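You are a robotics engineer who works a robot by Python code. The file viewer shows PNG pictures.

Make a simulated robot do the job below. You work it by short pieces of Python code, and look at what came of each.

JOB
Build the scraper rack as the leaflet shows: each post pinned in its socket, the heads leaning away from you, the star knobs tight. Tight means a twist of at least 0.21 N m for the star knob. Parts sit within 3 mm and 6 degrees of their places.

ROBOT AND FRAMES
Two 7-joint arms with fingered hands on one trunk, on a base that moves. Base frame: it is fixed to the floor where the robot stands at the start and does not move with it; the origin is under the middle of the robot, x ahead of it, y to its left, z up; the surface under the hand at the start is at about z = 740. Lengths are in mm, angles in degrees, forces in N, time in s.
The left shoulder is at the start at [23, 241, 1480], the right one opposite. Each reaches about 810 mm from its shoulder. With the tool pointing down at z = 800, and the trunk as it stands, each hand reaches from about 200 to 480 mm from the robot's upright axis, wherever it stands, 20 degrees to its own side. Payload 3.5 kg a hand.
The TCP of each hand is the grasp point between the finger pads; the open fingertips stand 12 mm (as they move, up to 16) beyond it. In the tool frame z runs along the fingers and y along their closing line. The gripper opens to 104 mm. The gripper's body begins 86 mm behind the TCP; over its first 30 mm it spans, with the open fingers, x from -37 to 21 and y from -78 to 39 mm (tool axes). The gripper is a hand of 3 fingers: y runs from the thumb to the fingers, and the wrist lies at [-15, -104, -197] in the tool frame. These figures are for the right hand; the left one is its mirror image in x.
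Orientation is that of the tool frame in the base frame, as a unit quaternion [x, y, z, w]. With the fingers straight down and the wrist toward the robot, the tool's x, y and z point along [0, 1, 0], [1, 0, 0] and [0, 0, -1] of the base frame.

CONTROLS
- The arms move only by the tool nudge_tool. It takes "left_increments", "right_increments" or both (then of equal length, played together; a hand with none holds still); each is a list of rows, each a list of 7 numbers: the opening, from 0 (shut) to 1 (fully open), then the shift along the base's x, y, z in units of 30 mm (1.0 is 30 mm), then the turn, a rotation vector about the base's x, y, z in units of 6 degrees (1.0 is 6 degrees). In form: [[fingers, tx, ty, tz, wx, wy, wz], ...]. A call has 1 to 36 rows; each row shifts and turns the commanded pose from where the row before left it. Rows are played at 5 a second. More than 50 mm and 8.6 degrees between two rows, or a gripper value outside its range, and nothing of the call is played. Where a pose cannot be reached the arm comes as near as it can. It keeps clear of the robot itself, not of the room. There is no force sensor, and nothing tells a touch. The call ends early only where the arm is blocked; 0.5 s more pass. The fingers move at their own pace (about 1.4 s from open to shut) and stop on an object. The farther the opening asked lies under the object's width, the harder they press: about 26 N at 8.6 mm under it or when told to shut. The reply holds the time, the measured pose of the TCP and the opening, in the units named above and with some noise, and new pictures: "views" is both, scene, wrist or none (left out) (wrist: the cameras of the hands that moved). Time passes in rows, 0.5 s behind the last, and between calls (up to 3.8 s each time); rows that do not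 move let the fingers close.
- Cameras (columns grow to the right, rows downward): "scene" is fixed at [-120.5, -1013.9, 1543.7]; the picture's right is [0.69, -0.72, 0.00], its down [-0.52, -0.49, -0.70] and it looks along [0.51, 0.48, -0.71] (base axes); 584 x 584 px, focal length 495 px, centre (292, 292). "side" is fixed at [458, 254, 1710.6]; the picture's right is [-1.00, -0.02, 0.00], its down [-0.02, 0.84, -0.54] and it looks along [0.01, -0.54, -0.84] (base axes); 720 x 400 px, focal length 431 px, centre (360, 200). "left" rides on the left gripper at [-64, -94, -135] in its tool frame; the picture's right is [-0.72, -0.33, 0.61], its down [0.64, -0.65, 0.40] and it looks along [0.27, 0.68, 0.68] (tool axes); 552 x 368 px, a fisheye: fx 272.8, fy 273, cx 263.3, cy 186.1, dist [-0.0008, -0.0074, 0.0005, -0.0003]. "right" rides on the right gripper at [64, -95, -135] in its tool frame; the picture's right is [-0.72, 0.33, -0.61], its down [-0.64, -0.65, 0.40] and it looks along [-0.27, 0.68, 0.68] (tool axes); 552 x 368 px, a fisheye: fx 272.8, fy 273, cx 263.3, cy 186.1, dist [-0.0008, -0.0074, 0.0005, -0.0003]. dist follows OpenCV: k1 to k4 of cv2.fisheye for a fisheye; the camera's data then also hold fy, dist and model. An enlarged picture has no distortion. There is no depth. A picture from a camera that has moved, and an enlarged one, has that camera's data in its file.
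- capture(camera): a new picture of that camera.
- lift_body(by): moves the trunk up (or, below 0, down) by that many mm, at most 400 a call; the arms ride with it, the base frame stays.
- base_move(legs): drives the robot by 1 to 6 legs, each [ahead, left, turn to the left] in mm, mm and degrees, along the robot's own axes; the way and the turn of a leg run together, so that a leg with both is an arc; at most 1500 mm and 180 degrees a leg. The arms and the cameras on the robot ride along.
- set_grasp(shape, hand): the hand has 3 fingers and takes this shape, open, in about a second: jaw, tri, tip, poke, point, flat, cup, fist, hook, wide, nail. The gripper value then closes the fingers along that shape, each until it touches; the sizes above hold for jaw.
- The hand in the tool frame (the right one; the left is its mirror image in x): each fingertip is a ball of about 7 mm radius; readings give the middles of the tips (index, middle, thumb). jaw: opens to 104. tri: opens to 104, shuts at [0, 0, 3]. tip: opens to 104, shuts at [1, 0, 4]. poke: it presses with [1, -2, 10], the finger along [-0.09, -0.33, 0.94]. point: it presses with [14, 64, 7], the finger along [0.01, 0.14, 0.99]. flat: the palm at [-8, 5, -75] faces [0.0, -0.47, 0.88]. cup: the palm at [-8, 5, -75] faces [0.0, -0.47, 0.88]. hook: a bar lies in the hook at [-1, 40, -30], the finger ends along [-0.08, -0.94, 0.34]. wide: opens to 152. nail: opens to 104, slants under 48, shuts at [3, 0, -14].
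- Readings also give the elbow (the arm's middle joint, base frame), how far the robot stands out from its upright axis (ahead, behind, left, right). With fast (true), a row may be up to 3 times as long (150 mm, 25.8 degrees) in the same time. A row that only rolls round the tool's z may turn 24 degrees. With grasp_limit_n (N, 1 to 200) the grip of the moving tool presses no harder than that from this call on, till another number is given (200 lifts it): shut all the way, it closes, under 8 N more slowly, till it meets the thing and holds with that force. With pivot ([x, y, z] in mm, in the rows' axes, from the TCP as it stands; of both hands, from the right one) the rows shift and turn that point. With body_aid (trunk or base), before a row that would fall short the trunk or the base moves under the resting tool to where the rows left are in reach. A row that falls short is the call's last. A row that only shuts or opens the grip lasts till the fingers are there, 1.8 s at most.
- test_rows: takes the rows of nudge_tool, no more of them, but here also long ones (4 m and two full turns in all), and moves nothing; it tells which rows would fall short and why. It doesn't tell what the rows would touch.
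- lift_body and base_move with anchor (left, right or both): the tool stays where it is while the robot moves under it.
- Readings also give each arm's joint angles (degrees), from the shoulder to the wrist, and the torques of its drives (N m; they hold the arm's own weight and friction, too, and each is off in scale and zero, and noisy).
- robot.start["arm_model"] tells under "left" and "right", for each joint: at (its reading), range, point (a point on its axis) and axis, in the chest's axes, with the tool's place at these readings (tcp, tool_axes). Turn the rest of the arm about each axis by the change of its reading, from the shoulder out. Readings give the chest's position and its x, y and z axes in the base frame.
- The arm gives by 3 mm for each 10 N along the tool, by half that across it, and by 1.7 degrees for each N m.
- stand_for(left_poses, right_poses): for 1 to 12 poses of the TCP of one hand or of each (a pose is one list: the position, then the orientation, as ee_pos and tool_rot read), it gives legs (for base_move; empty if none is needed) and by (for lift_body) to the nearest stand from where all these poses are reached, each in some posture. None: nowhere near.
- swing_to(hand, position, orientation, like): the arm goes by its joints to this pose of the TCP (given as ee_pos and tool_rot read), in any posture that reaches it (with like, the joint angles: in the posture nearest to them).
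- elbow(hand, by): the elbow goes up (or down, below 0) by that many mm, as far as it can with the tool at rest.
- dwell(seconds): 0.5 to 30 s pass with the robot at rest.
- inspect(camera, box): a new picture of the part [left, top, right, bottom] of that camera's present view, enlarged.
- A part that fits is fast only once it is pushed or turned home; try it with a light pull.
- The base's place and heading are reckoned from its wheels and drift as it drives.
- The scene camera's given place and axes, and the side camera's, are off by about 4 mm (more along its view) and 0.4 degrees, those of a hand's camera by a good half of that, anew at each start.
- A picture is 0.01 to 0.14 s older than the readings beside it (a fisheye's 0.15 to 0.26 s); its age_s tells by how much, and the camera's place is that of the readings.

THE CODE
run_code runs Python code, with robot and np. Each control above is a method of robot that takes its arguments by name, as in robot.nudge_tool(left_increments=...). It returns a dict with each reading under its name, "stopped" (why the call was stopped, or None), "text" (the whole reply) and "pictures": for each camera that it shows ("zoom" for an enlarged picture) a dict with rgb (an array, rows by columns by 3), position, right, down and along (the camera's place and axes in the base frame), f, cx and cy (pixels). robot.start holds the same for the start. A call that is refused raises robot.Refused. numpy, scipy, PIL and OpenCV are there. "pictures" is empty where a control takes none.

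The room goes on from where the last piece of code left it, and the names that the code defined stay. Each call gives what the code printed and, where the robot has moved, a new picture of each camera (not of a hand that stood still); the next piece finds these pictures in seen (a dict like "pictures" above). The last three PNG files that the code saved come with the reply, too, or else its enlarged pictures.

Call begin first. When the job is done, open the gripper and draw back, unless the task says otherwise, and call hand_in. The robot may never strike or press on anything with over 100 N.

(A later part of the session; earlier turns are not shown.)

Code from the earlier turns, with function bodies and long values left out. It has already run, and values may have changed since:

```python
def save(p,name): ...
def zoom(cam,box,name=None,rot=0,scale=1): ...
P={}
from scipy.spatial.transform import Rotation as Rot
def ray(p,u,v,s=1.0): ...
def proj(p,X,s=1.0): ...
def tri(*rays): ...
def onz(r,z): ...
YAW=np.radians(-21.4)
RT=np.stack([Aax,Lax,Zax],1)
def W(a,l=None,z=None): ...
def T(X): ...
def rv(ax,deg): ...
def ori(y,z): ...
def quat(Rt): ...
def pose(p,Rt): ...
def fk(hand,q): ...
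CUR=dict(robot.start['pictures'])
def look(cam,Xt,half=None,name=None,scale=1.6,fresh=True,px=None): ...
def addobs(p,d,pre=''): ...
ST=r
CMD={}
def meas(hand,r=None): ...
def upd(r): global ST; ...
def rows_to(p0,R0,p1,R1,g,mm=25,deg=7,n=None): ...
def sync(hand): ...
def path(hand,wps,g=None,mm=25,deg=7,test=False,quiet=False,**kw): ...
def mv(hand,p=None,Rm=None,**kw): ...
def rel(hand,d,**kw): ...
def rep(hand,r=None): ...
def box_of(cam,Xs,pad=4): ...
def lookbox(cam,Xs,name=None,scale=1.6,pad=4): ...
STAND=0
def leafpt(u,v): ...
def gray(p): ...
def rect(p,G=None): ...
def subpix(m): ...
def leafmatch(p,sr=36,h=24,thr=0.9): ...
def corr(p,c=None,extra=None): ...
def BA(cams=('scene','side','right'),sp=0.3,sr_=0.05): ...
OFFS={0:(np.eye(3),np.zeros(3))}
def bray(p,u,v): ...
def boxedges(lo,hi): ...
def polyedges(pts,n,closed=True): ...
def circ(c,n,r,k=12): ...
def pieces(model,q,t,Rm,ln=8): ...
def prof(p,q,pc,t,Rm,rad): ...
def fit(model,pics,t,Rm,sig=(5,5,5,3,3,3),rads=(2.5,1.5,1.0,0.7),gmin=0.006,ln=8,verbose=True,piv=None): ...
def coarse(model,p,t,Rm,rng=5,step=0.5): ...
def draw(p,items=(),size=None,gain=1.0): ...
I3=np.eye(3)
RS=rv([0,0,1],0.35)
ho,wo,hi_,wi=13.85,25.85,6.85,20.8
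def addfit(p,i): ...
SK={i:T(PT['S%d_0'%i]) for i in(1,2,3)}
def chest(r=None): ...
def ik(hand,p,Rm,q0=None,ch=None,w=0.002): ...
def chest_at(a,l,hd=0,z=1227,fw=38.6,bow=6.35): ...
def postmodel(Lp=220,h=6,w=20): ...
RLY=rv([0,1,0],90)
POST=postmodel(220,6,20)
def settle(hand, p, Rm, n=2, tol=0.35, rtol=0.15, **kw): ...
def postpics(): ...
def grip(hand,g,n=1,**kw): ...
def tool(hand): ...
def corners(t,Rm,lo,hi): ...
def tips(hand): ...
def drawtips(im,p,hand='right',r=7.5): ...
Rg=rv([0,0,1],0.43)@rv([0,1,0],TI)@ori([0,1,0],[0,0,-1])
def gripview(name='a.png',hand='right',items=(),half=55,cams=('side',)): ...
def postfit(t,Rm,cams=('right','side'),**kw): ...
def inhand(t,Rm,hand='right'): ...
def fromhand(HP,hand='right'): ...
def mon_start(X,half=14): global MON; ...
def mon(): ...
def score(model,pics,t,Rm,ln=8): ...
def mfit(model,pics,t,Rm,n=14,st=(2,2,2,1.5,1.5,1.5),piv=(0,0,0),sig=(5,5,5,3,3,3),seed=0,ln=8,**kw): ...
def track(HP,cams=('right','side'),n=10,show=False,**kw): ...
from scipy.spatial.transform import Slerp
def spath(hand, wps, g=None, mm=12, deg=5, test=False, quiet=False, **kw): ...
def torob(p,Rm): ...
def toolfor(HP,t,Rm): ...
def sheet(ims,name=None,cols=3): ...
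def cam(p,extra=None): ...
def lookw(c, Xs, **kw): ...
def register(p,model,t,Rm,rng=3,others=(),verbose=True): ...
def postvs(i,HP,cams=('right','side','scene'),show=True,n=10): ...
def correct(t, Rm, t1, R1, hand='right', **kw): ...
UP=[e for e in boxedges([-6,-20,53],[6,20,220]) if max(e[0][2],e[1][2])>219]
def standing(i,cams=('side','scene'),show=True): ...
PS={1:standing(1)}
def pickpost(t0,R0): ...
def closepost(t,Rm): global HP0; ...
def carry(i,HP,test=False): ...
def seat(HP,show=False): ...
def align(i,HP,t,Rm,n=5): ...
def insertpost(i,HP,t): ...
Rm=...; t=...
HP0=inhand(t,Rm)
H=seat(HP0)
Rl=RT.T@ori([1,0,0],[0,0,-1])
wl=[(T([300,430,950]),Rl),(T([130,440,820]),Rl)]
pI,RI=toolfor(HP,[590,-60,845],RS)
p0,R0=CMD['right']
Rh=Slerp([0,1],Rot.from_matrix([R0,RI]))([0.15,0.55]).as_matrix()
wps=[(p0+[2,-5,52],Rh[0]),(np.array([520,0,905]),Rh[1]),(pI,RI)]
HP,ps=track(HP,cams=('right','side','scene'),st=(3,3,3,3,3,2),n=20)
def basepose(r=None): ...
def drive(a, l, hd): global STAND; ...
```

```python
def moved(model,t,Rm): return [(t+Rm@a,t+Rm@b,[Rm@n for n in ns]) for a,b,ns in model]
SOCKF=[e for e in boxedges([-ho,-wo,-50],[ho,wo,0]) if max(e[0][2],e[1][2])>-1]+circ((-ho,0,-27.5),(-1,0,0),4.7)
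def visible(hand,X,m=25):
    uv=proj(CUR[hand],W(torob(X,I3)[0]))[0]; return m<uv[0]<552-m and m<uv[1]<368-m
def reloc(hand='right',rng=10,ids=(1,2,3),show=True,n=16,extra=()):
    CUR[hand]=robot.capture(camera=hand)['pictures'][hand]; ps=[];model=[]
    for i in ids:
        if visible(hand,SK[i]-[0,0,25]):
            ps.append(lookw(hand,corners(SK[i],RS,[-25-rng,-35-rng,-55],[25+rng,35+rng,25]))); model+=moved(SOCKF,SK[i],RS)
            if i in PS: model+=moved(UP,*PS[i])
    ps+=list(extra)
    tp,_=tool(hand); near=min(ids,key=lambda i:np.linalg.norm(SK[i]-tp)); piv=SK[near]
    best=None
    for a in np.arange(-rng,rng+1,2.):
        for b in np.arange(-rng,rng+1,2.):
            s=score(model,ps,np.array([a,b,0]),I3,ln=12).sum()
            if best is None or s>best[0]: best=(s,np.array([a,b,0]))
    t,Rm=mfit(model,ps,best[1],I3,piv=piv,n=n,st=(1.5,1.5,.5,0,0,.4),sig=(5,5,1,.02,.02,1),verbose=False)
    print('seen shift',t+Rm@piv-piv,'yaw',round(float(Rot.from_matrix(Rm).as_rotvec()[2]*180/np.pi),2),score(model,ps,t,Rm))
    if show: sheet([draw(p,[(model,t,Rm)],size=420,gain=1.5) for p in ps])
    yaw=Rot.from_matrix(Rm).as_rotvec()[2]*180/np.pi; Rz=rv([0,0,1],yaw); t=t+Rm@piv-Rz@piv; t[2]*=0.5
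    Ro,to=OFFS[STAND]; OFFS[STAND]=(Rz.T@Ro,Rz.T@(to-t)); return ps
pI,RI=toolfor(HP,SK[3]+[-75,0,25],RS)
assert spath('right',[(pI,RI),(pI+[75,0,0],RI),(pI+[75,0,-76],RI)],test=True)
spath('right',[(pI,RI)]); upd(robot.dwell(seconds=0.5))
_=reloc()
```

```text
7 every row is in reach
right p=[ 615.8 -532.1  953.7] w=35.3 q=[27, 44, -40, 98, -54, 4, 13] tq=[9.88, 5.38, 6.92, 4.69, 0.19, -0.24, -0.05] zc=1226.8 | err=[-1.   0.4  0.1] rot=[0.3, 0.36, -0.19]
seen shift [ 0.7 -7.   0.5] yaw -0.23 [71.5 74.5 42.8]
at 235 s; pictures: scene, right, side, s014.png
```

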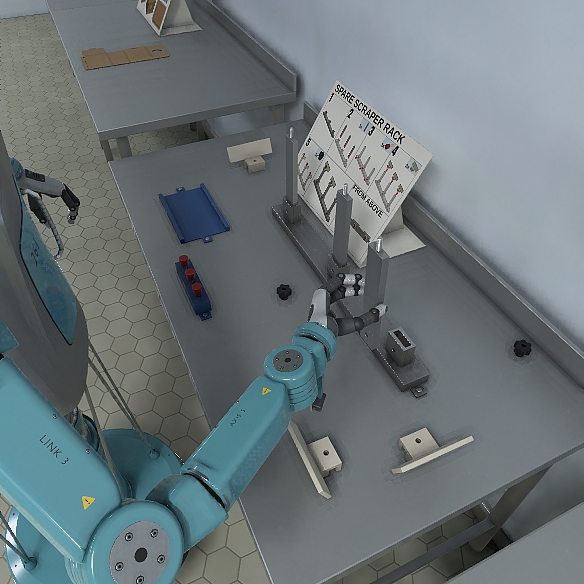

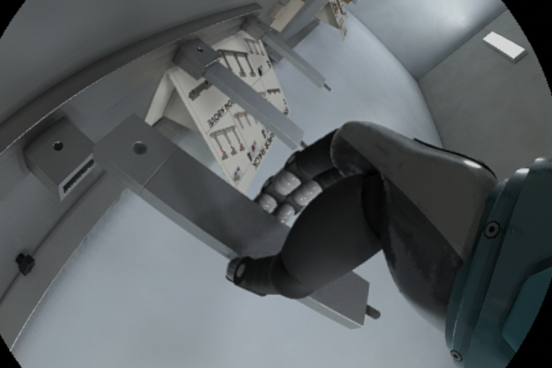

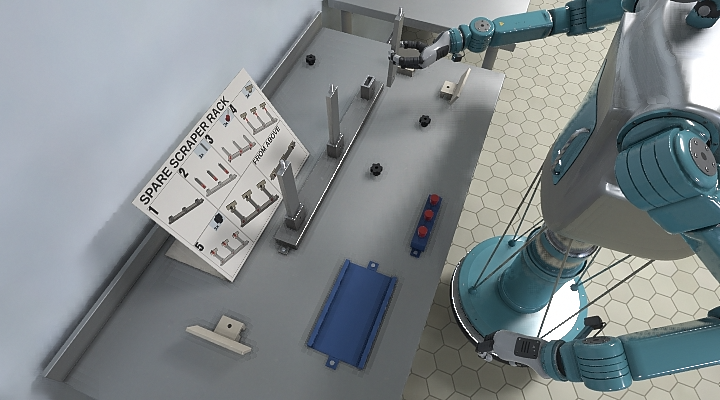

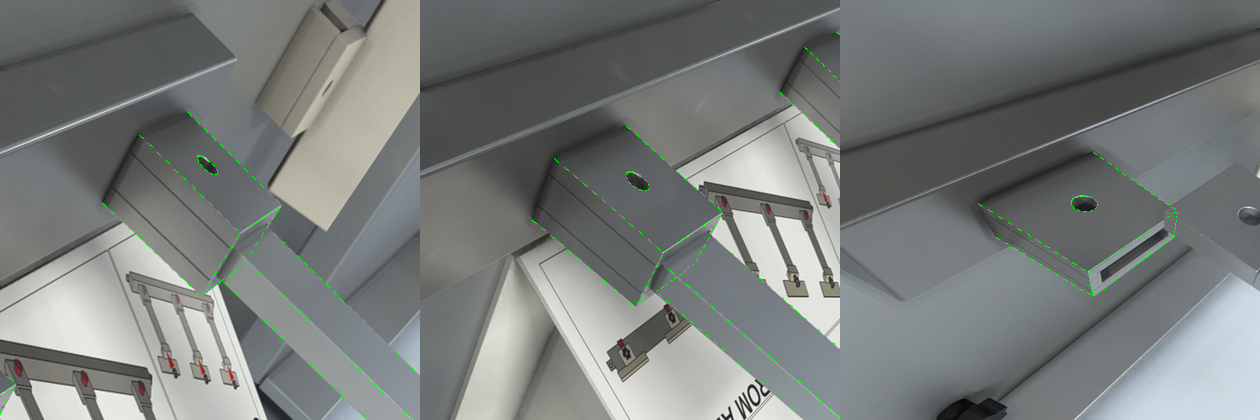

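```python
hA=onz(ray(cam({**CUR['scene'],'cam':'scene'}),326,453),762); hB=onz(ray(cam({**CUR['scene'],'cam':'scene'}),419,440),762); print(hA,hB)
P['hA_c']=look('scene',hA+[-15,0,15],half=85,name='h1.png'); P['hA_d']=look('side',hA+[-15,0,15],half=60,name='h2.png',scale=1.6); P['hL_d']=look('side',[725,249,775],half=65,name='h3.png',scale=1.6)
```

```text
[ 472.9 -653.1  762. ] [ 627.7 -698.7  762. ]
at 235 s; pictures: h1.png, h2.png, h3.png
```

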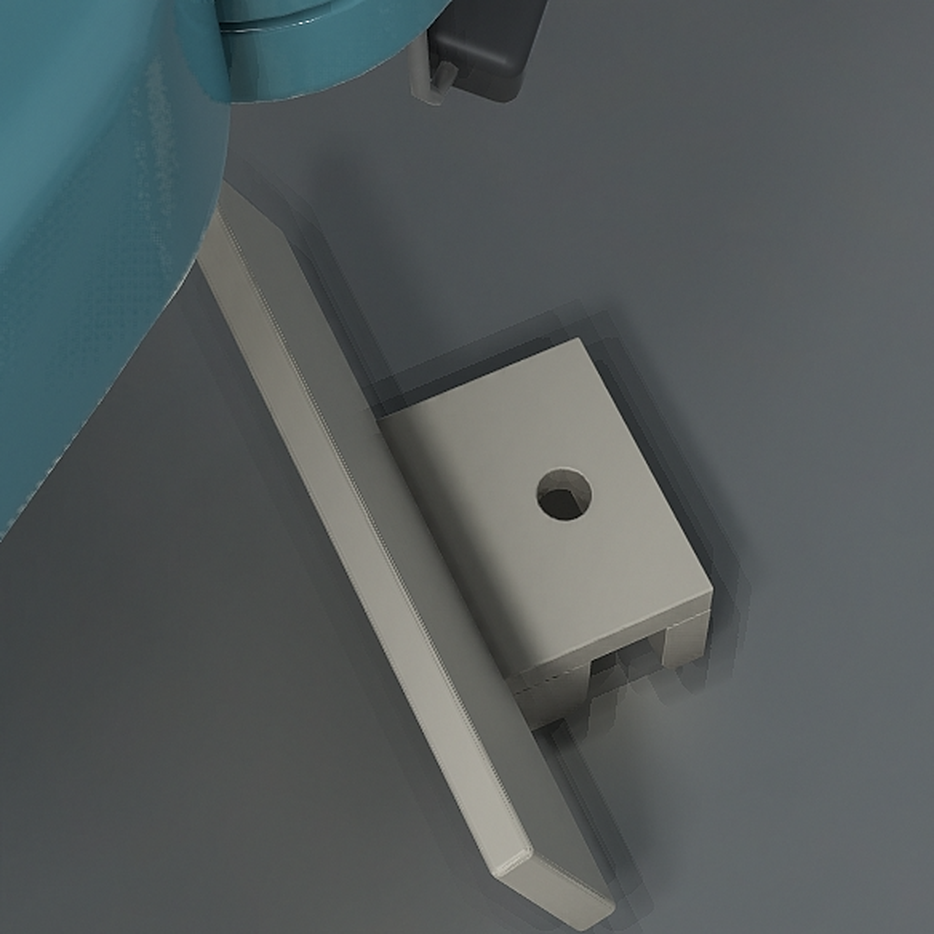

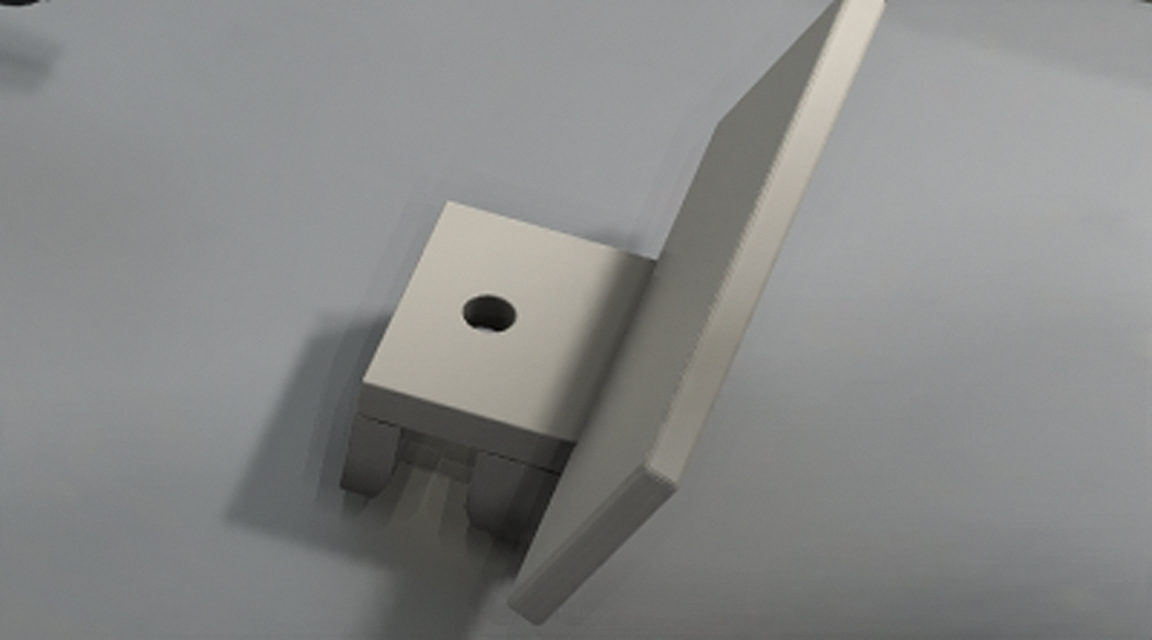

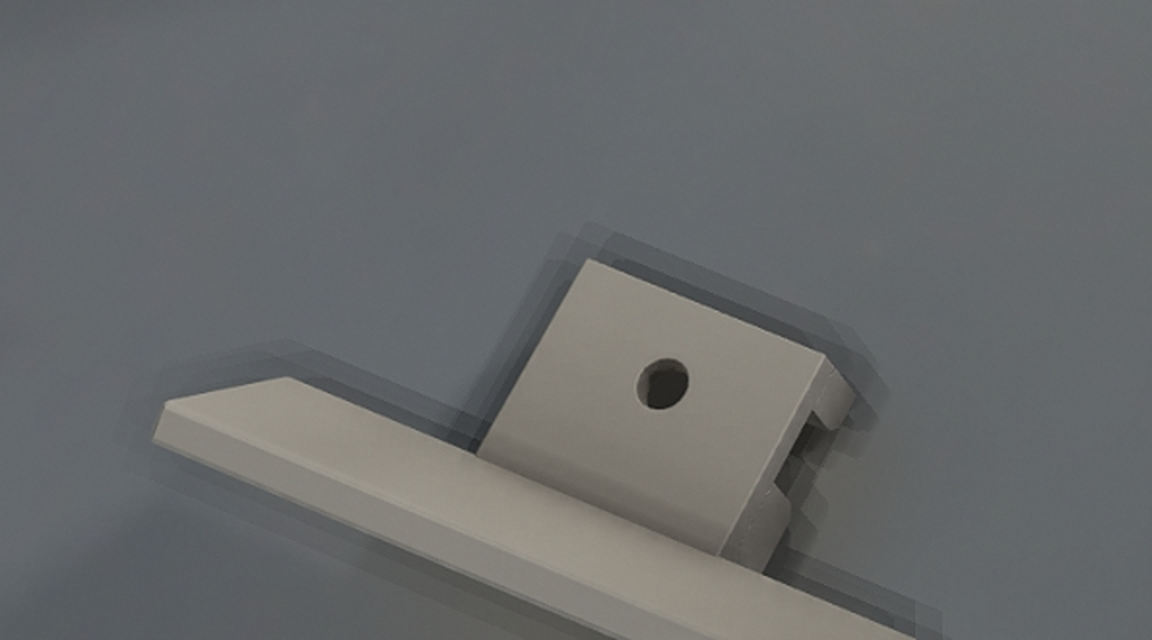

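```python
c_,d_=P['hA_c'],P['hA_d']
for n,a,b in [('hole',(564,493),(489,313)),('top far-left',(579,338),(363,381)),('top far-right',(713,589),(448,201)),('blade/blk left',(380,419),(577,442)),('blade/blk right',(506,681),(656,261)),('blade bot right in',(615,908),(718,124)),('blade bot left in',(283,233),(508,604))]:
    print(n,*tri(bray(c_,*a),bray(d_,*b)))
P['hA_d2']=look('side',hA+[-25,0,25],half=85,scale=1.6,name='h1.png')
t,Rm=fromhand(HP); correct(t,Rm,SK[3]+[0,0,12],RS); upd(robot.dwell(seconds=1))
HP,t,Rm=postvs(3,HP)
```

```text
hole [ 472.8 -654.2  765.6] [0.4 0.4]
top far-left [ 488.9 -629.   765.3] [0.3 0.3]
top far-right [ 488.  -680.3  765. ] [0.3 0.3]
blade/blk left [ 449.3 -628.3  765.7] [0.1 0.1]
blade/blk right [ 448.5 -679.9  764.7] [0.5 0.5]
blade bot right in [ 447.7 -721.2  763.4] [0.6 0.6]
blade bot left in [ 449.8 -587.1  763.6] [0.1 0.1]
right p=[ 691.9 -540.6  940.3] w=34.7 q=[36, 31, -34, 75, -53, 19, 5] tq=[11.55, 3.84, 6.34, 5.54, 0.48, -0.14, -0.07] zc=1226.8 | err=[-1.9 -0.9 -0.7] rot=[0.23, 0.06, -0.11]
reg right [-0.  -1.9 -1.4]; reg side [-0.   0.   0.2]; reg scene [-0.3 -0.2  0.1]; 
foot-socket [3.58, -3.46, 10.26] tilt [-0.77, -2.24, -0.19] mid in tool [ 4.1 -0.8  2.2] score [ 37.2  41.1  43.1  74.6 105.5 105.8]
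at 239 s; pictures: scene, right, side, h1.png, s015.png
```

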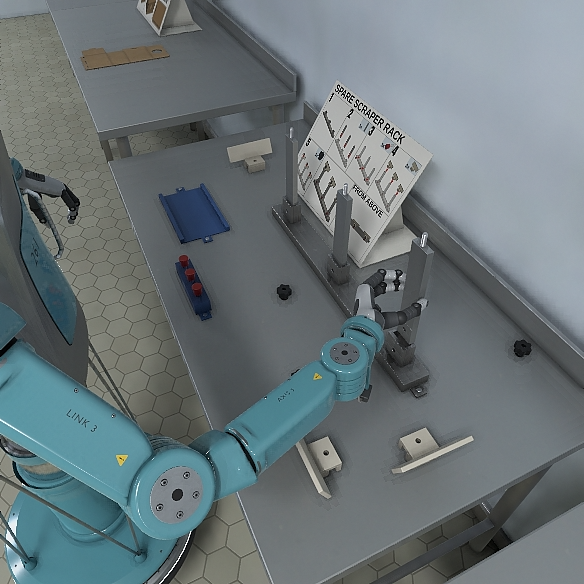

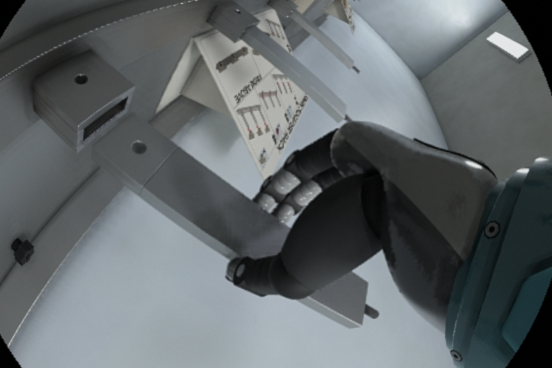

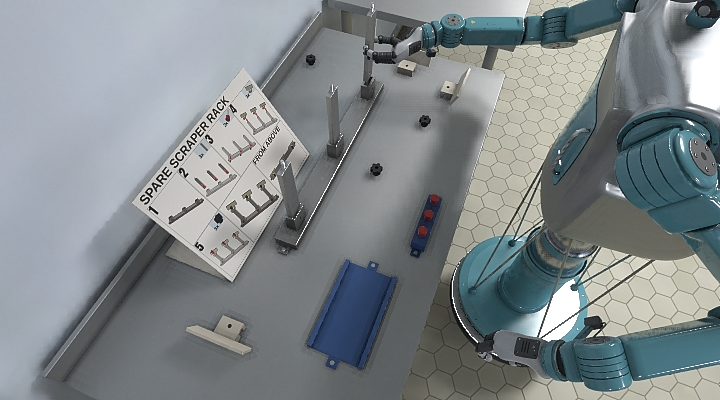

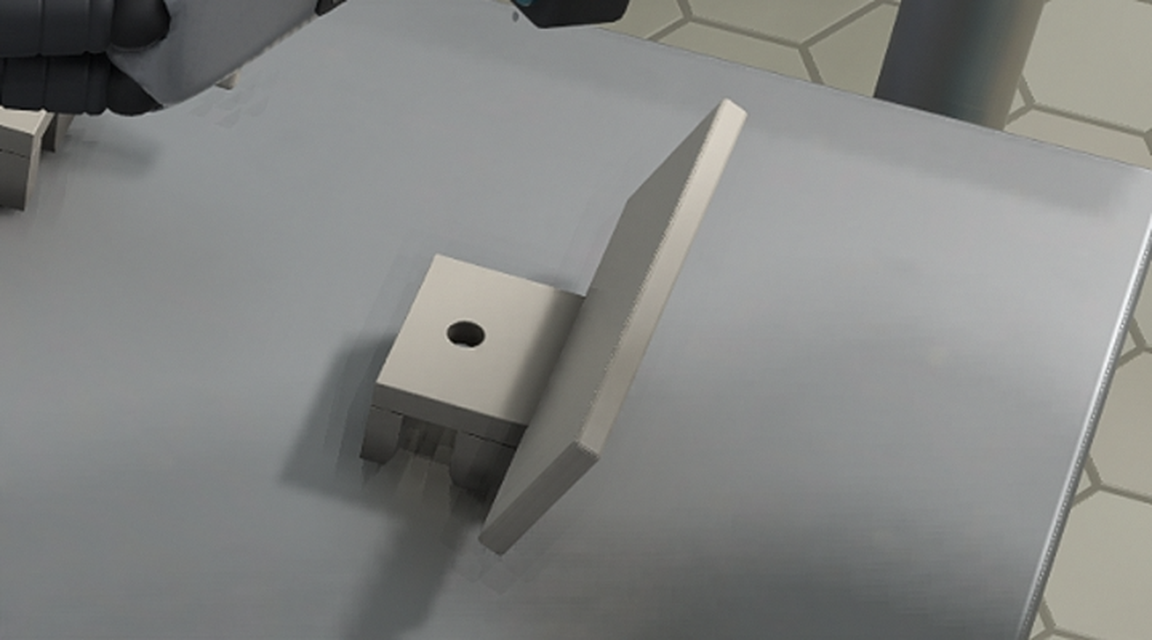

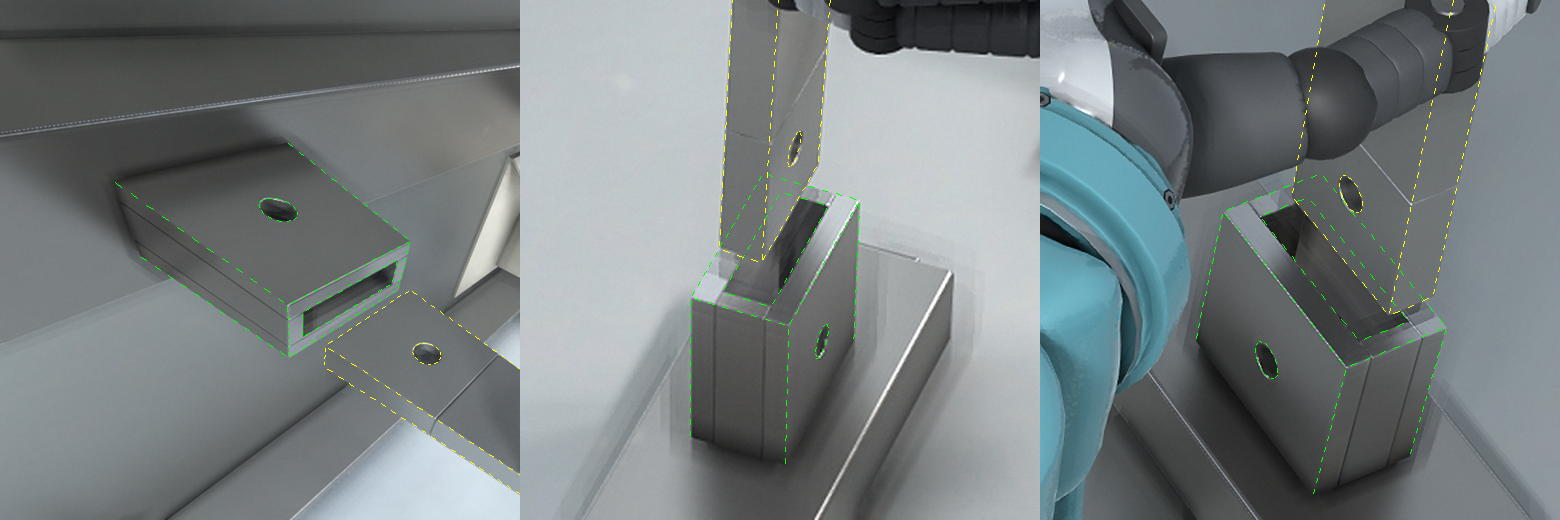

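```python
HP,t,Rm=align(3,HP,t,Rm)
e=t-SK[3]
if abs(e[0])<0.65 and abs(e[1])<0.65: ok=insertpost(3,HP,t); print(ok)
```

```text
reg right [-0.4 -1.8 -1.4]; reg side [0.  0.1 0.3]; reg scene [-0.3 -0.2  0.1]; 
foot-socket [0.12, -0.34, 5.97] tilt [-0.35, 0.15, 0.27] mid in tool [ 3.2 -0.3  2.9] score [ 36.1  40.6  39.8  75.3 104.8 102.1]
reg right [-0.4 -1.7 -0.3]; reg side [ 0.1 -0.1  0.3]; reg scene [-0.2 -0.1  0.1]; 
foot-socket [0.42, 0.72, 3.6] tilt [0.15, -0.07, -0.2] mid in tool [ 3.7 -1.   3.4] score [ 38.9  39.4  40.3  76.8 105.2 101.6]
reg right [-0.4 -1.8 -0.3]; reg side [ 0.1 -0.1  0.2]; reg scene [-0.3 -0.2  0.1]; 
foot-socket [0.36, 0.63, 3.57] tilt [0.08, -0.03, -0.23] mid in tool [ 3.6 -1.   3.4] score [ 38.1  39.3  40.3  77.5 104.7 102.1]
reg right [-1.2 -2.2 -0.2]; reg side [ 0.1 -0.2  0.3]; reg scene [-0.4 -0.2 -0. ]; 
foot-socket [-4.1, 2.72, 2.6] tilt [1.41, 1.74, 0.65] mid in tool [ 4.7 -0.5  1.6] score [ 37.8  40.8  38.6  79.2 105.1 101.1]
reg right [-1.1 -1.1 -1.1]; reg side [ 0.1 -0.   0.2]; reg scene [-0.2 -0.   0.1]; 
foot-socket [-0.14, -1.77, 3.84] tilt [-0.92, 0.1, -0.07] mid in tool [ 4.1 -1.8  2.5] score [ 39.1  41.4  40.8  79.2 107.1 102.9]
at 248 s; pictures: scene, right, side, 597_zoom.png, 598_zoom.png, 599_zoom.png
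```

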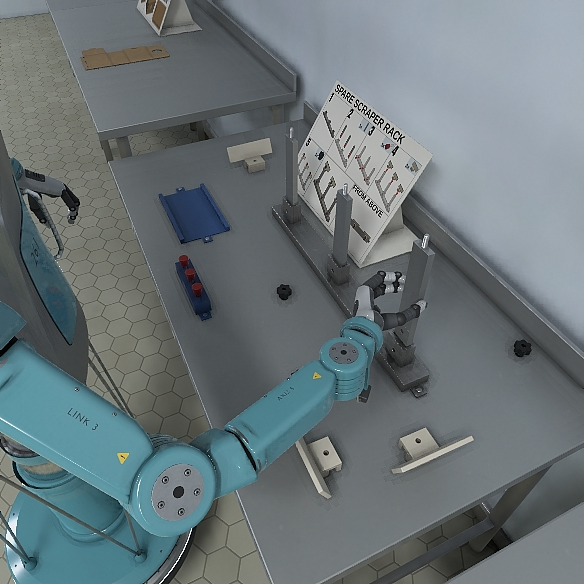

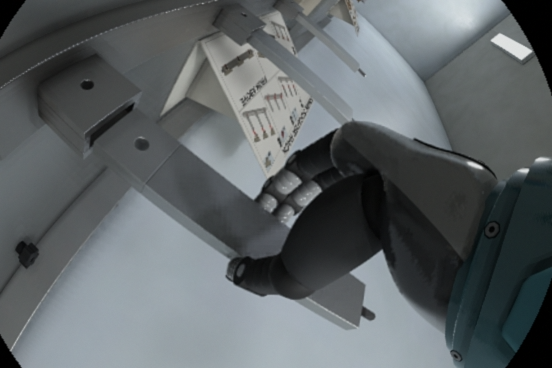

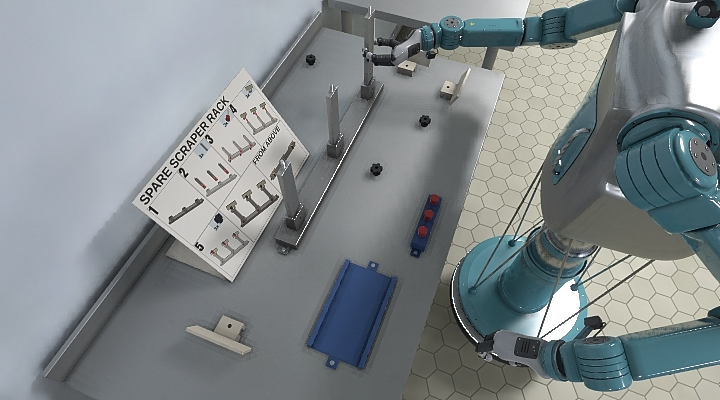

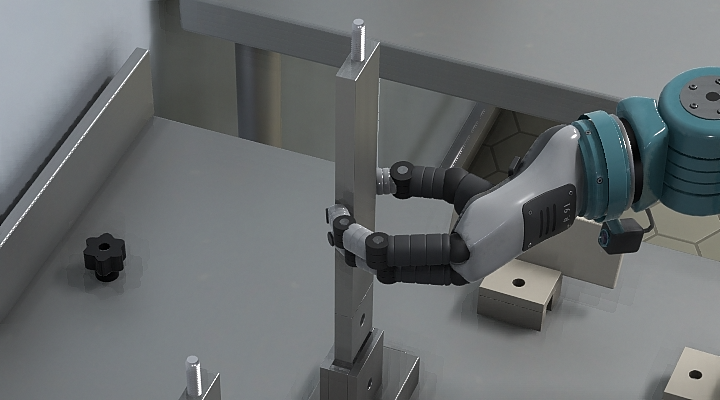

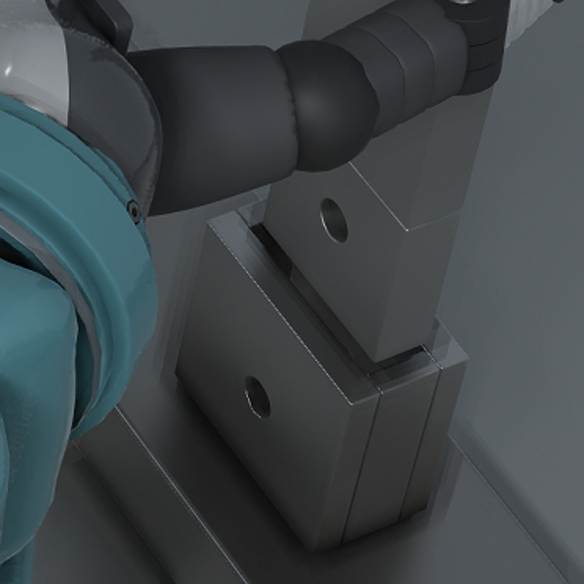

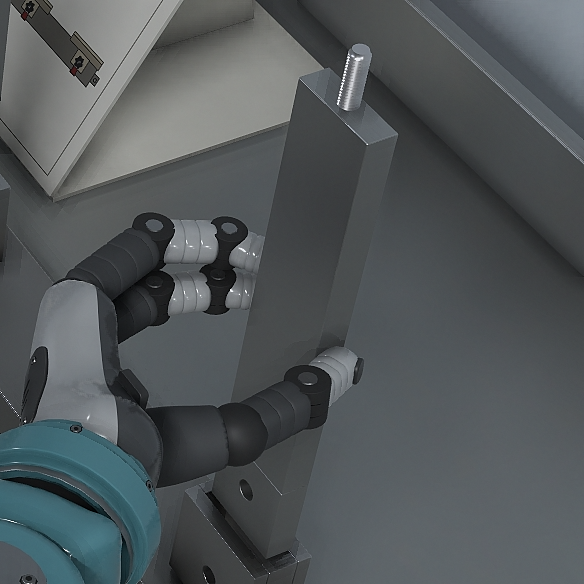

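```python
for k in range(6):
    e=t-SK[3]
    if abs(e[0])<0.65 and abs(e[1])<0.65 and k>0: ok=insertpost(3,HP,t); print(ok); break
    correct(t,Rm,SK[3]+[0,0,3],Rm,mm=4,quiet=True); HP,t,Rm=postvs(3,HP,show=False)
```

```text
reg right [-0.5 -2.4 -0.6]; reg side [ 0.1 -0.1  0.2]; reg scene [-0.1 -0.   0.2]; 
foot-socket [-0.19, -1.42, 3.04] tilt [-1.18, -0.05, -0.01] mid in tool [ 3.7 -1.2  1.8] score [ 37.2  42.   29.7  76.5 107.5  96.9]
reg right [ 0.6 -1.  -0.5]; reg side [ 0.2 -0.1  0.2]; reg scene [-0.2 -0.1  0.1]; 
foot-socket [-0.13, 0.28, 2.7] tilt [-1.16, 0.09, -0.38] mid in tool [ 3.7 -0.6  1.4] score [ 36.8  42.2  38.2  74.5 106.9 102.6]
right p=[ 693.9 -536.4  925.7] w=34.9 q=[35, 28, -33, 72, -54, 19, 2] tq=[11.71, 3.6, 6.35, 5.21, 0.48, -0.05, -0.18] zc=1226.8 | err=[-0.7 -0.6  0.8] rot=[0.29, 0.01, -0.46]
reg right [-1.8 -2.2 -1.2]; reg side [-0.  -0.2  0.2]; reg scene [-0.3 -0.2 -0.1]; 
foot-socket [0.25, -0.77, -6.06] tilt [-1.8, 0.07, -0.66] mid in tool [ 5.3 -0.4  1.9] score [18.6 22.8 19.9 58.5 87.4 82.3]
right p=[ 692.8 -536.7  904.9] w=34.9 q=[34, 25, -30, 68, -53, 23, -3] tq=[11.75, 3.03, 5.57, 5.47, 0.61, 0.16, -0.13] zc=1226.8 | err=[-1.8 -1.   0. ] rot=[0.21, 0.08, -0.21]
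right p=[ 693.7 -537.2  880.5] w=34.9 q=[33, 21, -26, 62, -51, 27, -10] tq=[10.34, 2.45, 3.23, 5.55, 0.47, 0.5, 0.04] zc=1226.8 | err=[-0.8 -1.4  0.7] rot=[0.16, -0.1, -0.28]
reg right [-1.2 -0.6 -0.9]; reg side [0.  0.  0.2]; reg scene [-0.1 -0.1 -0. ]; 
foot-socket [0.37, -0.71, -50.4] tilt [-1.49, 0.0, -0.59] mid in tool [ 4.5 -0.2  2.3] score [ 7.   9.3 12.3 42.2 69.7 67.5]
True
at 256 s; pictures: scene, right, side, s016.png
```

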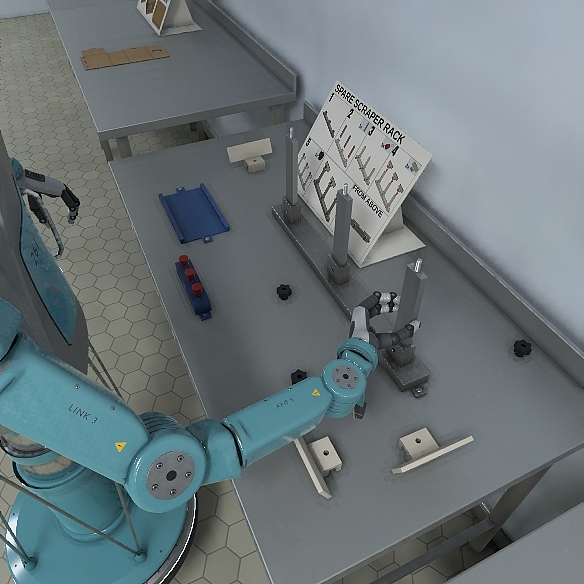

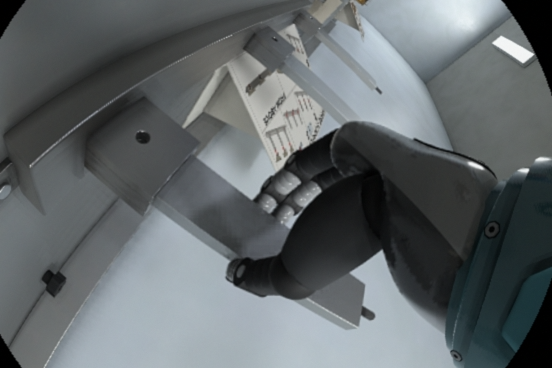

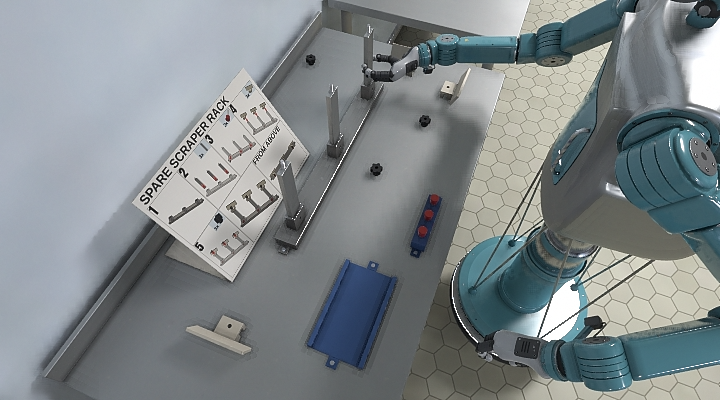

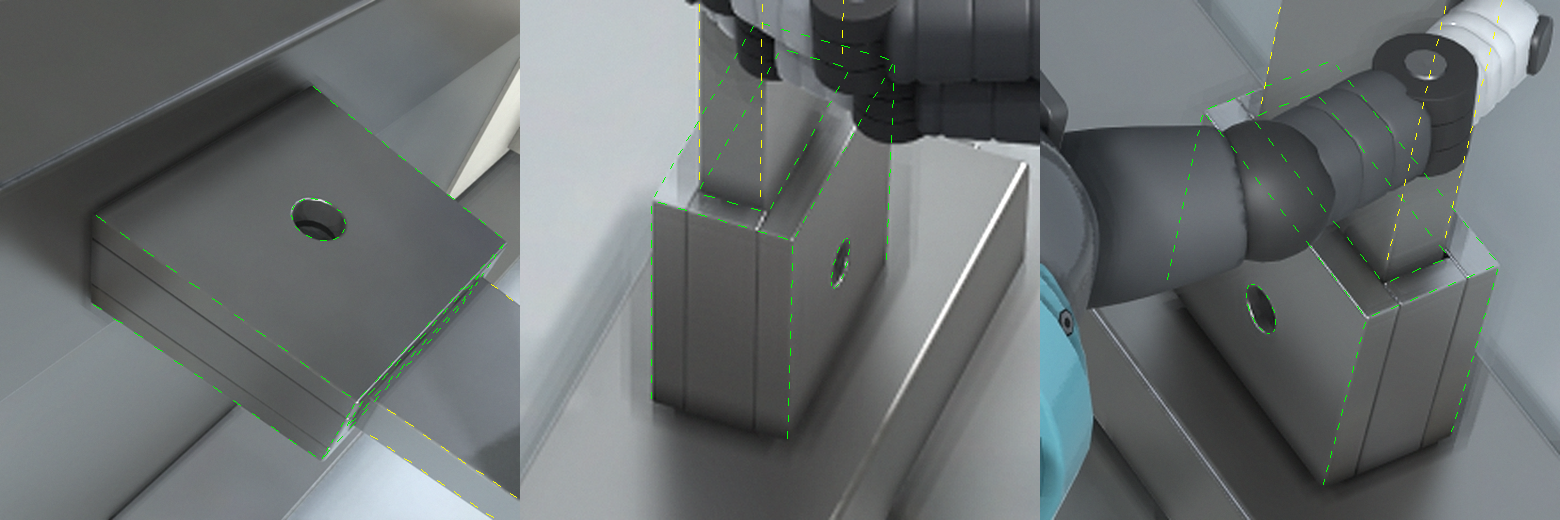

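```python
spath('right',[(CMD['right'][0]+[0,-2.2,0],None)],mm=2,quiet=True)
grip('right',0.55,3)
spath('right',[(CMD['right'][0]+[-25,0,25],None),(CMD['right'][0]+[-80,0,70],None)],mm=15)
PS[3]=standing(3,show=False)
P['pin_c']=look('scene',[389,-173,780],half=85,name='h1.png'); P['pin_d']=look('side',[389,-173,780],half=75,name='h2.png',scale=2)
```

```text
right p=[ 692.8 -538.   879.8] w=56.3 q=[33, 21, -26, 62, -51, 27, -10] tq=[10.22, 3.46, 4.04, 4.49, 0.48, 0.2, 0.01] zc=1226.8 | err=[-1.8 -0.1  0. ] rot=[0.22, 0.0, -0.22]
right p=[ 612.  -537.5  949.3] w=56.3 q=[26, 44, -39, 99, -55, 4, 14] tq=[7.63, 5.01, 6.18, 3.7, 0.15, -0.09, -0.03] zc=1226.4 | err=[-2.5  0.4 -0.5] rot=[0.29, 0.01, -0.46]
post 3 foot-socket [0.11, -0.62, -50.12] tilt [-0.01, 0.05, 0.36] top [ 694.4 -533.1  984.9]
at 261 s; pictures: scene, right, side, h1.png, h2.png
```

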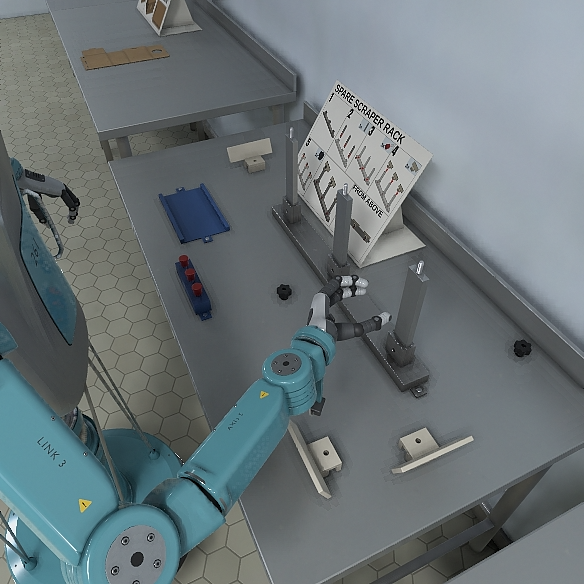

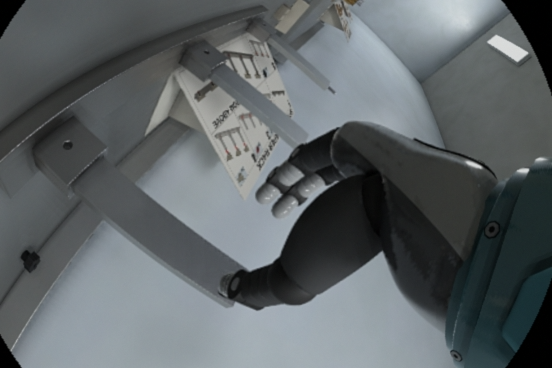

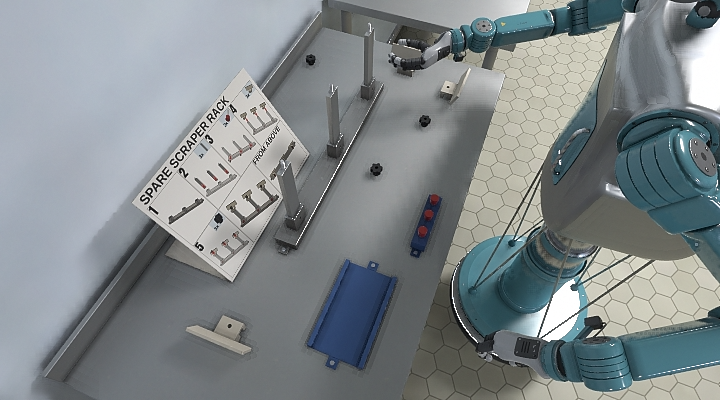

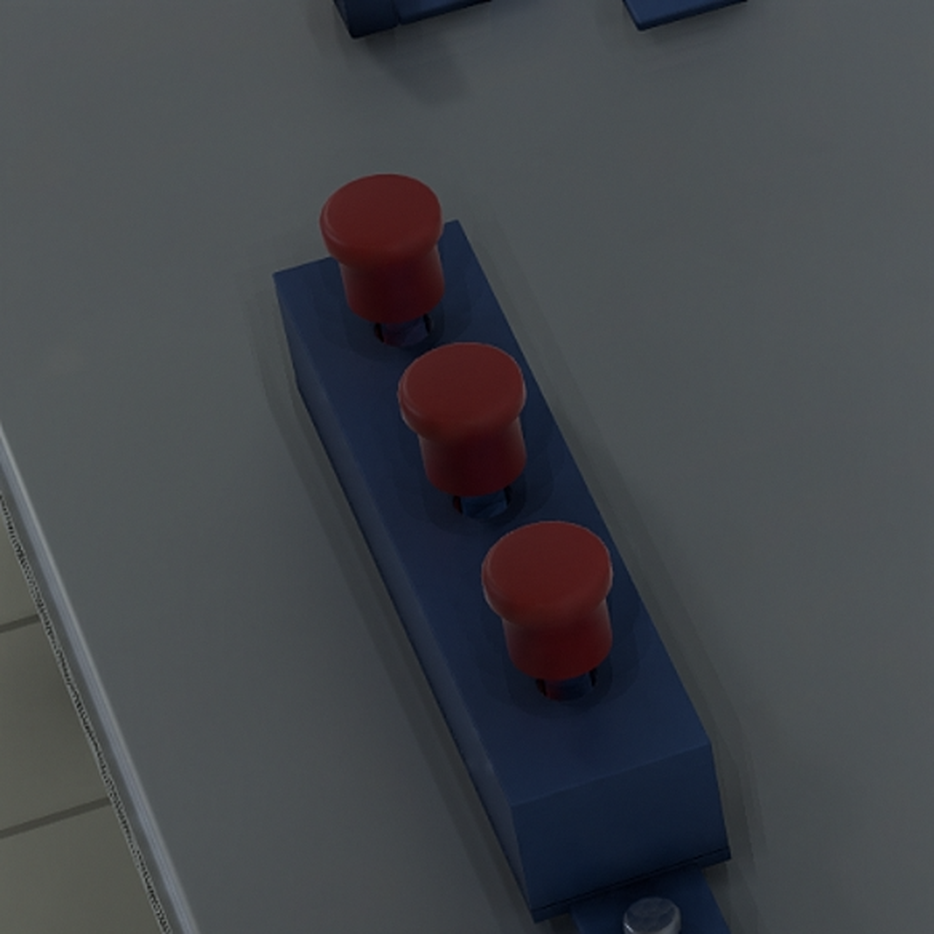

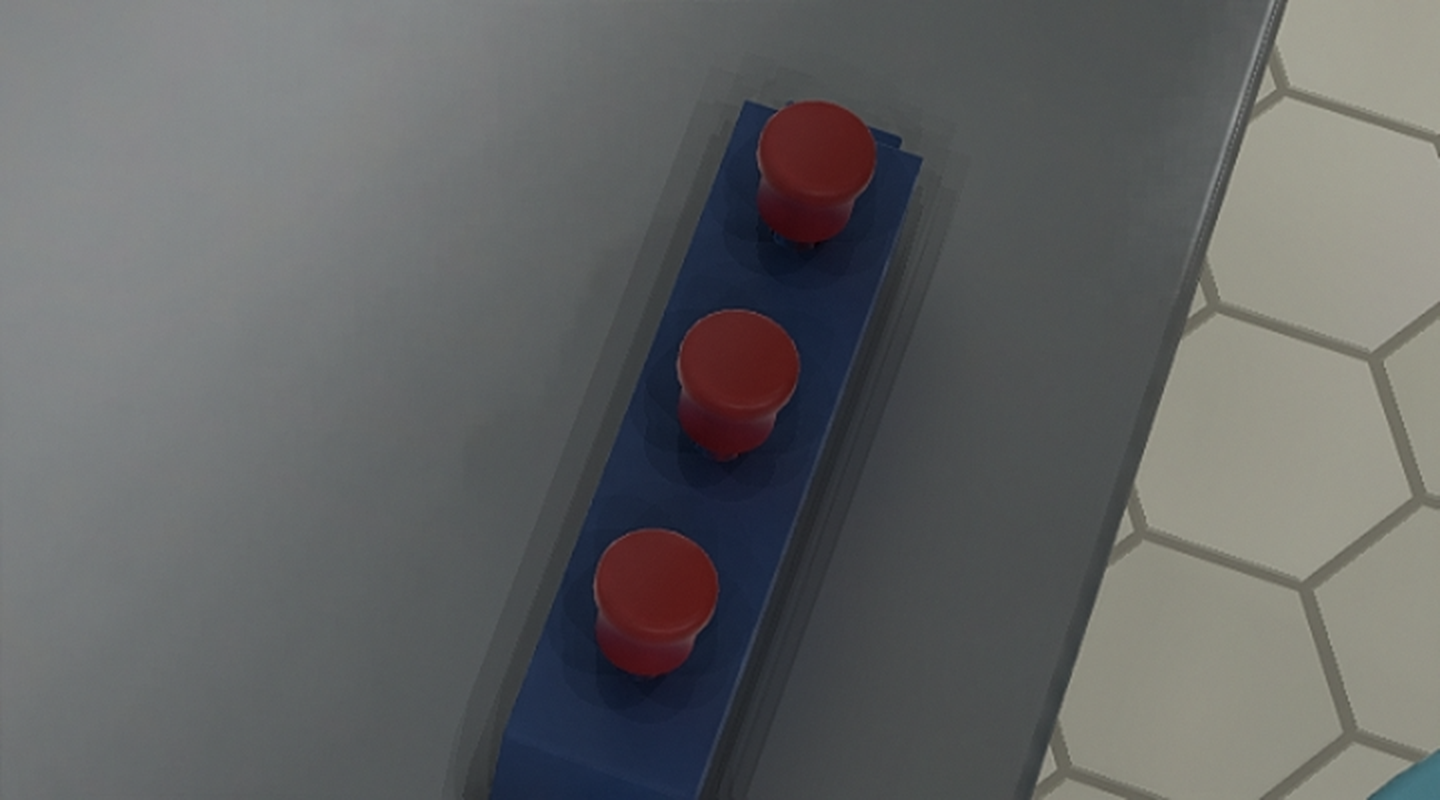

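```python
c_,d_=P['pin_c'],P['pin_d']
PINS=[]
for a,b in [((381,214),(656,581)),((462,386),(738,359)),((547,566),(816,149))]:
    X,e=tri(bray(c_,*a),bray(d_,*b)); print(X,e); PINS.append(X)
for a,b in [((512,806),(922,157)),((709,741),(745,101)),((458,220),(508,735))]: print(*tri(bray(c_,*a),bray(d_,*b)))
_pieces0=pieces
class Rev:
    def __init__(s,cyls,skip=()): s.cyls=cyls; s.skip=skip   # (r,z0,z1)
    def __call__(s,c,ln):
        out=[]; d=np.hypot(c[0],c[1]); ph=np.arctan2(c[1],c[0])
        for j,(r,z0,z1) in enumerate(s.cyls):
            if d>r:
                for sg in(-1,1):
                    a=ph+sg*np.arccos(r/d); k=max(1,int(round((z1-z0)/min(ln,4))))
                    for i in range(k): out.append([[r*np.cos(a),r*np.sin(a),z0+(z1-z0)*(i+f)/k] for f in(.1,.9)])
            k=max(10,int(r*2.0))
            for e,z in enumerate((z0,z1)):
                if (j,e) in s.skip: continue
                for i in range(k): out.append([[r*1.005*np.cos(a),r*1.005*np.sin(a),z] for a in (np.array([.15,.85])+i)*2*np.pi/k])
        out=np.array(out); m=out.mean(1); D=c-m; D/=np.linalg.norm(D,axis=1)[:,None]
        X=m[:,None]+D[:,None]*np.arange(0.5,45,0.5)[None,:,None]; rr=np.hypot(X[...,0],X[...,1]); hid=np.zeros(len(m),bool)
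        for r,z0,z1 in s.cyls: hid|=((rr<r-0.2)&(X[...,2]>z0+.05)&(X[...,2]<z1-.05)).any(1)
        return out[~hid]
def pieces(model,q,t,Rm,ln=8):
    if callable(model): return model(Rm.T@(q['position']-t),ln)
    return _pieces0(model,q,t,Rm,ln)
# pin frame: origin at the middle of the cap's top, z along the pin toward its tip
RDN=rv([0,1,0],180)
for rc,hc,rb,hb in [(12,5,10,22),(12,6,10,24),(11.7,5,9.7,23),(12,5,10,25)]:
    PIN=Rev([(rc,0.8,hc),(rb,hc,hb),(4,hb,hb+8)],skip=[(1,0),(2,0),(2,1)])
    t,Rm=fit(PIN,[c_,d_],PINS[1],RDN,sig=(2,2,2,1,1,.01)); print(score(PIN,[c_,d_],t,Rm))
PIN=Rev([(12,0.8,5),(10,5,24),(4,24,32)],skip=[(1,0),(2,0),(2,1)])
t,Rm=fit(PIN,[c_,d_],PINS[1],RDN,sig=(2,2,2,1,1,.01))
sheet([draw(c_,[(PIN,t,Rm)],size=1400,gain=2).crop((450,420,950,850)),draw(d_,[(PIN,t,Rm)],size=2160,gain=2).crop((860,390,1360,820))])
```

```text
[ 387.1 -119.6  799. ] [0.2 0.2]
[ 387.5 -169.5  798.7] [0.2 0.2]
[ 387.8 -219.   798.6] [0.2 0.2]
[ 369.9 -244.   770.9] [0.2 0.2]
[ 405.3 -243.4  770.8] [0.3 0.3]
[404.  -95.1 771.2] [0.3 0.3]
fit t [387.86, -169.43, 798.67] rot [-0.0, 178.95, 2.18] shift [0.39, 0.1, -0.05, 1.4, -1.04, 0.0] [('scene', 21, 56, 0.1), ('side', 19, 54, 0.13)]
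[44.3 45.3]
fit t [387.86, -169.32, 798.77] rot [-0.0, 177.86, 3.1] shift [0.39, 0.21, 0.04, 2.0, -2.11, 0.0] [('scene', 19, 56, 0.15), ('side', 16, 56, 0.1)]
[44.5 45. ]
fit t [387.65, -169.17, 799.01] rot [-0.0, 178.92, 1.14] shift [0.18, 0.36, 0.28, 0.73, -1.08, 0.0] [('scene', 19, 55, 0.09), ('side', 22, 53, 0.09)]
[43.4 46.9]
fit t [387.68, -169.41, 798.54] rot [-0.0, -177.58, -2.23] shift [0.21, 0.13, -0.18, 1.44, 2.41, -0.0] [('scene', 26, 58, 0.14), ('side', 11, 56, 0.08)]
[45.5 46.6]
fit t [387.84, -169.36, 798.83] rot [-0.0, 178.0, 2.45] shift [0.37, 0.18, 0.11, 1.57, -1.98, 0.0] [('scene', 21, 56, 0.1), ('side', 17, 57, 0.09)]
at 261 s; pictures: s017.png
```

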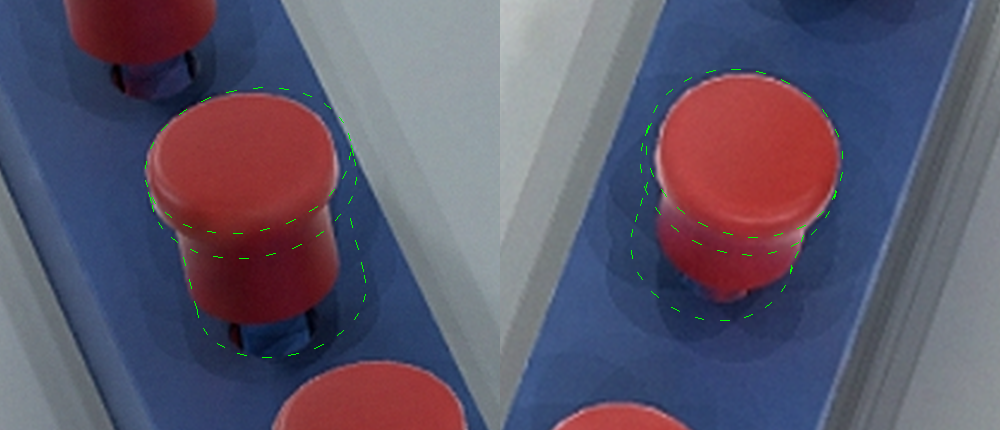

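```python
import itertools
res=[]
for rc,hc,rb,hb in itertools.product([10.6,11,11.3],[4,5],[8.7,9,9.3],[19,20,21]):
    M=Rev([(rc,0.8,hc),(rb,hc,hb),(4,hb,hb+7)],skip=[(1,0),(2,0),(2,1)])
    t,Rm=fit(M,[c_,d_],PINS[1],RDN,sig=(2,2,2,.5,.5,.01),rads=(1.5,.8),verbose=False)
    res.append((score(M,[c_,d_],t,Rm).sum()/sum(len(pieces(M,cam(p),t,Rm)) for p in(c_,d_)),rc,hc,rb,hb,t))
for r_ in sorted(res,key=lambda x:-x[0])[:4]: print(r_)
TP=25
Rins=rv([0,1,0],TP)@ori([0,-1,0],[1,0,0])
def pickR(yaw): return rv([0,0,1],yaw)@ori([1,0,0],[0,0,-1])@rv([0,1,0],-TP)
print(Rins.T@[1,0,0]*100,pickR(0).T@[0,0,-1]*100)
def elbow_of(hand,q,ch): return ch[0]+ch[1]@fk(hand,q)[2][3]
for Lb in [-330,-180,-60,150]:
    ch=chest_at(20,Lb,0,z=1150,fw=60,bow=10); print('Lb',Lb)
    for nm,p_,R_ in [('pick',[387,-170,790],pickR(0)),('pick-45',[387,-170,790],pickR(-45)),('p1',[665,-42,789],Rins),('p2',[665,-287,789],Rins),('p3',[665,-533,789],Rins)]:
        q,e=ik('right',np.array(p_),R_,q0=[20,30,0,90,0,-50,90],ch=ch)
        if e<1: print('  ',nm,np.round(q),elbow_of('right',q,ch))
```

```text
(np.float64(0.9717924556544054), 11, 5, 9.3, 20, array([ 387.3, -169.3,  799.8]))
(np.float64(0.9716709845944808), 11, 5, 9, 20, array([ 387.2, -169.2,  799.8]))
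(np.float64(0.9713964314526754), 11, 5, 9.3, 19, array([ 387.2, -169.3,  799.7]))
(np.float64(0.9711836398524124), 10.6, 4, 8.7, 20, array([ 387.3, -169.6,  799.7]))
[42.3  0.  90.6] [42.3  0.  90.6]
Lb -330
   p3 [ 30.  -2. -27.  74. -60. -69. 153.] [ 227.7 -549.4  872.7]
Lb -180
   pick [  13.  -17.  -55.  103.  -54. -105.   26.] [ 129.1 -307.9  866.8]
   p2 [ 39.  -9. -40.  59. -58. -79. 163.] [ 261.7 -353.3  899.5]
   p3 [ 24.   4.  -3.  82. -53. -49. 138.] [ 200.2 -439.8  861.3]
Lb -60
   pick [  2.  -7. -42. 125. -51. -97.  12.] [  79.4 -245.9  849.2]
   pick-45 [  11.  -23.  -32.  104.  -69. -115.   40.] [ 130.1 -168.5  875.5]
   p2 [ 29.  -0. -23.  77. -59. -66. 151.] [ 220.8 -288.1  869.1]
   p3 [ 27.   6.  18.  76. -41. -31. 118.] [ 214.5 -340.1  868.9]
Lb 150
   pick [ -8.  16.  -5. 141. -15. -87.   2.] [  36.9 -170.8  861.2]
   pick-45 [   7.   -8.   -5.  126.  -52. -103.   18.] [113.8 -48.7 846.8]
   p1 [ 31.  -2. -29.  73. -60. -70. 154.] [231.1 -65.  874.7]
   p2 [ 25.   5.  11.  79. -45. -37. 125.] [ 206.4 -123.3  864.8]
at 261 s; pictures: none, as the robot has not moved
```

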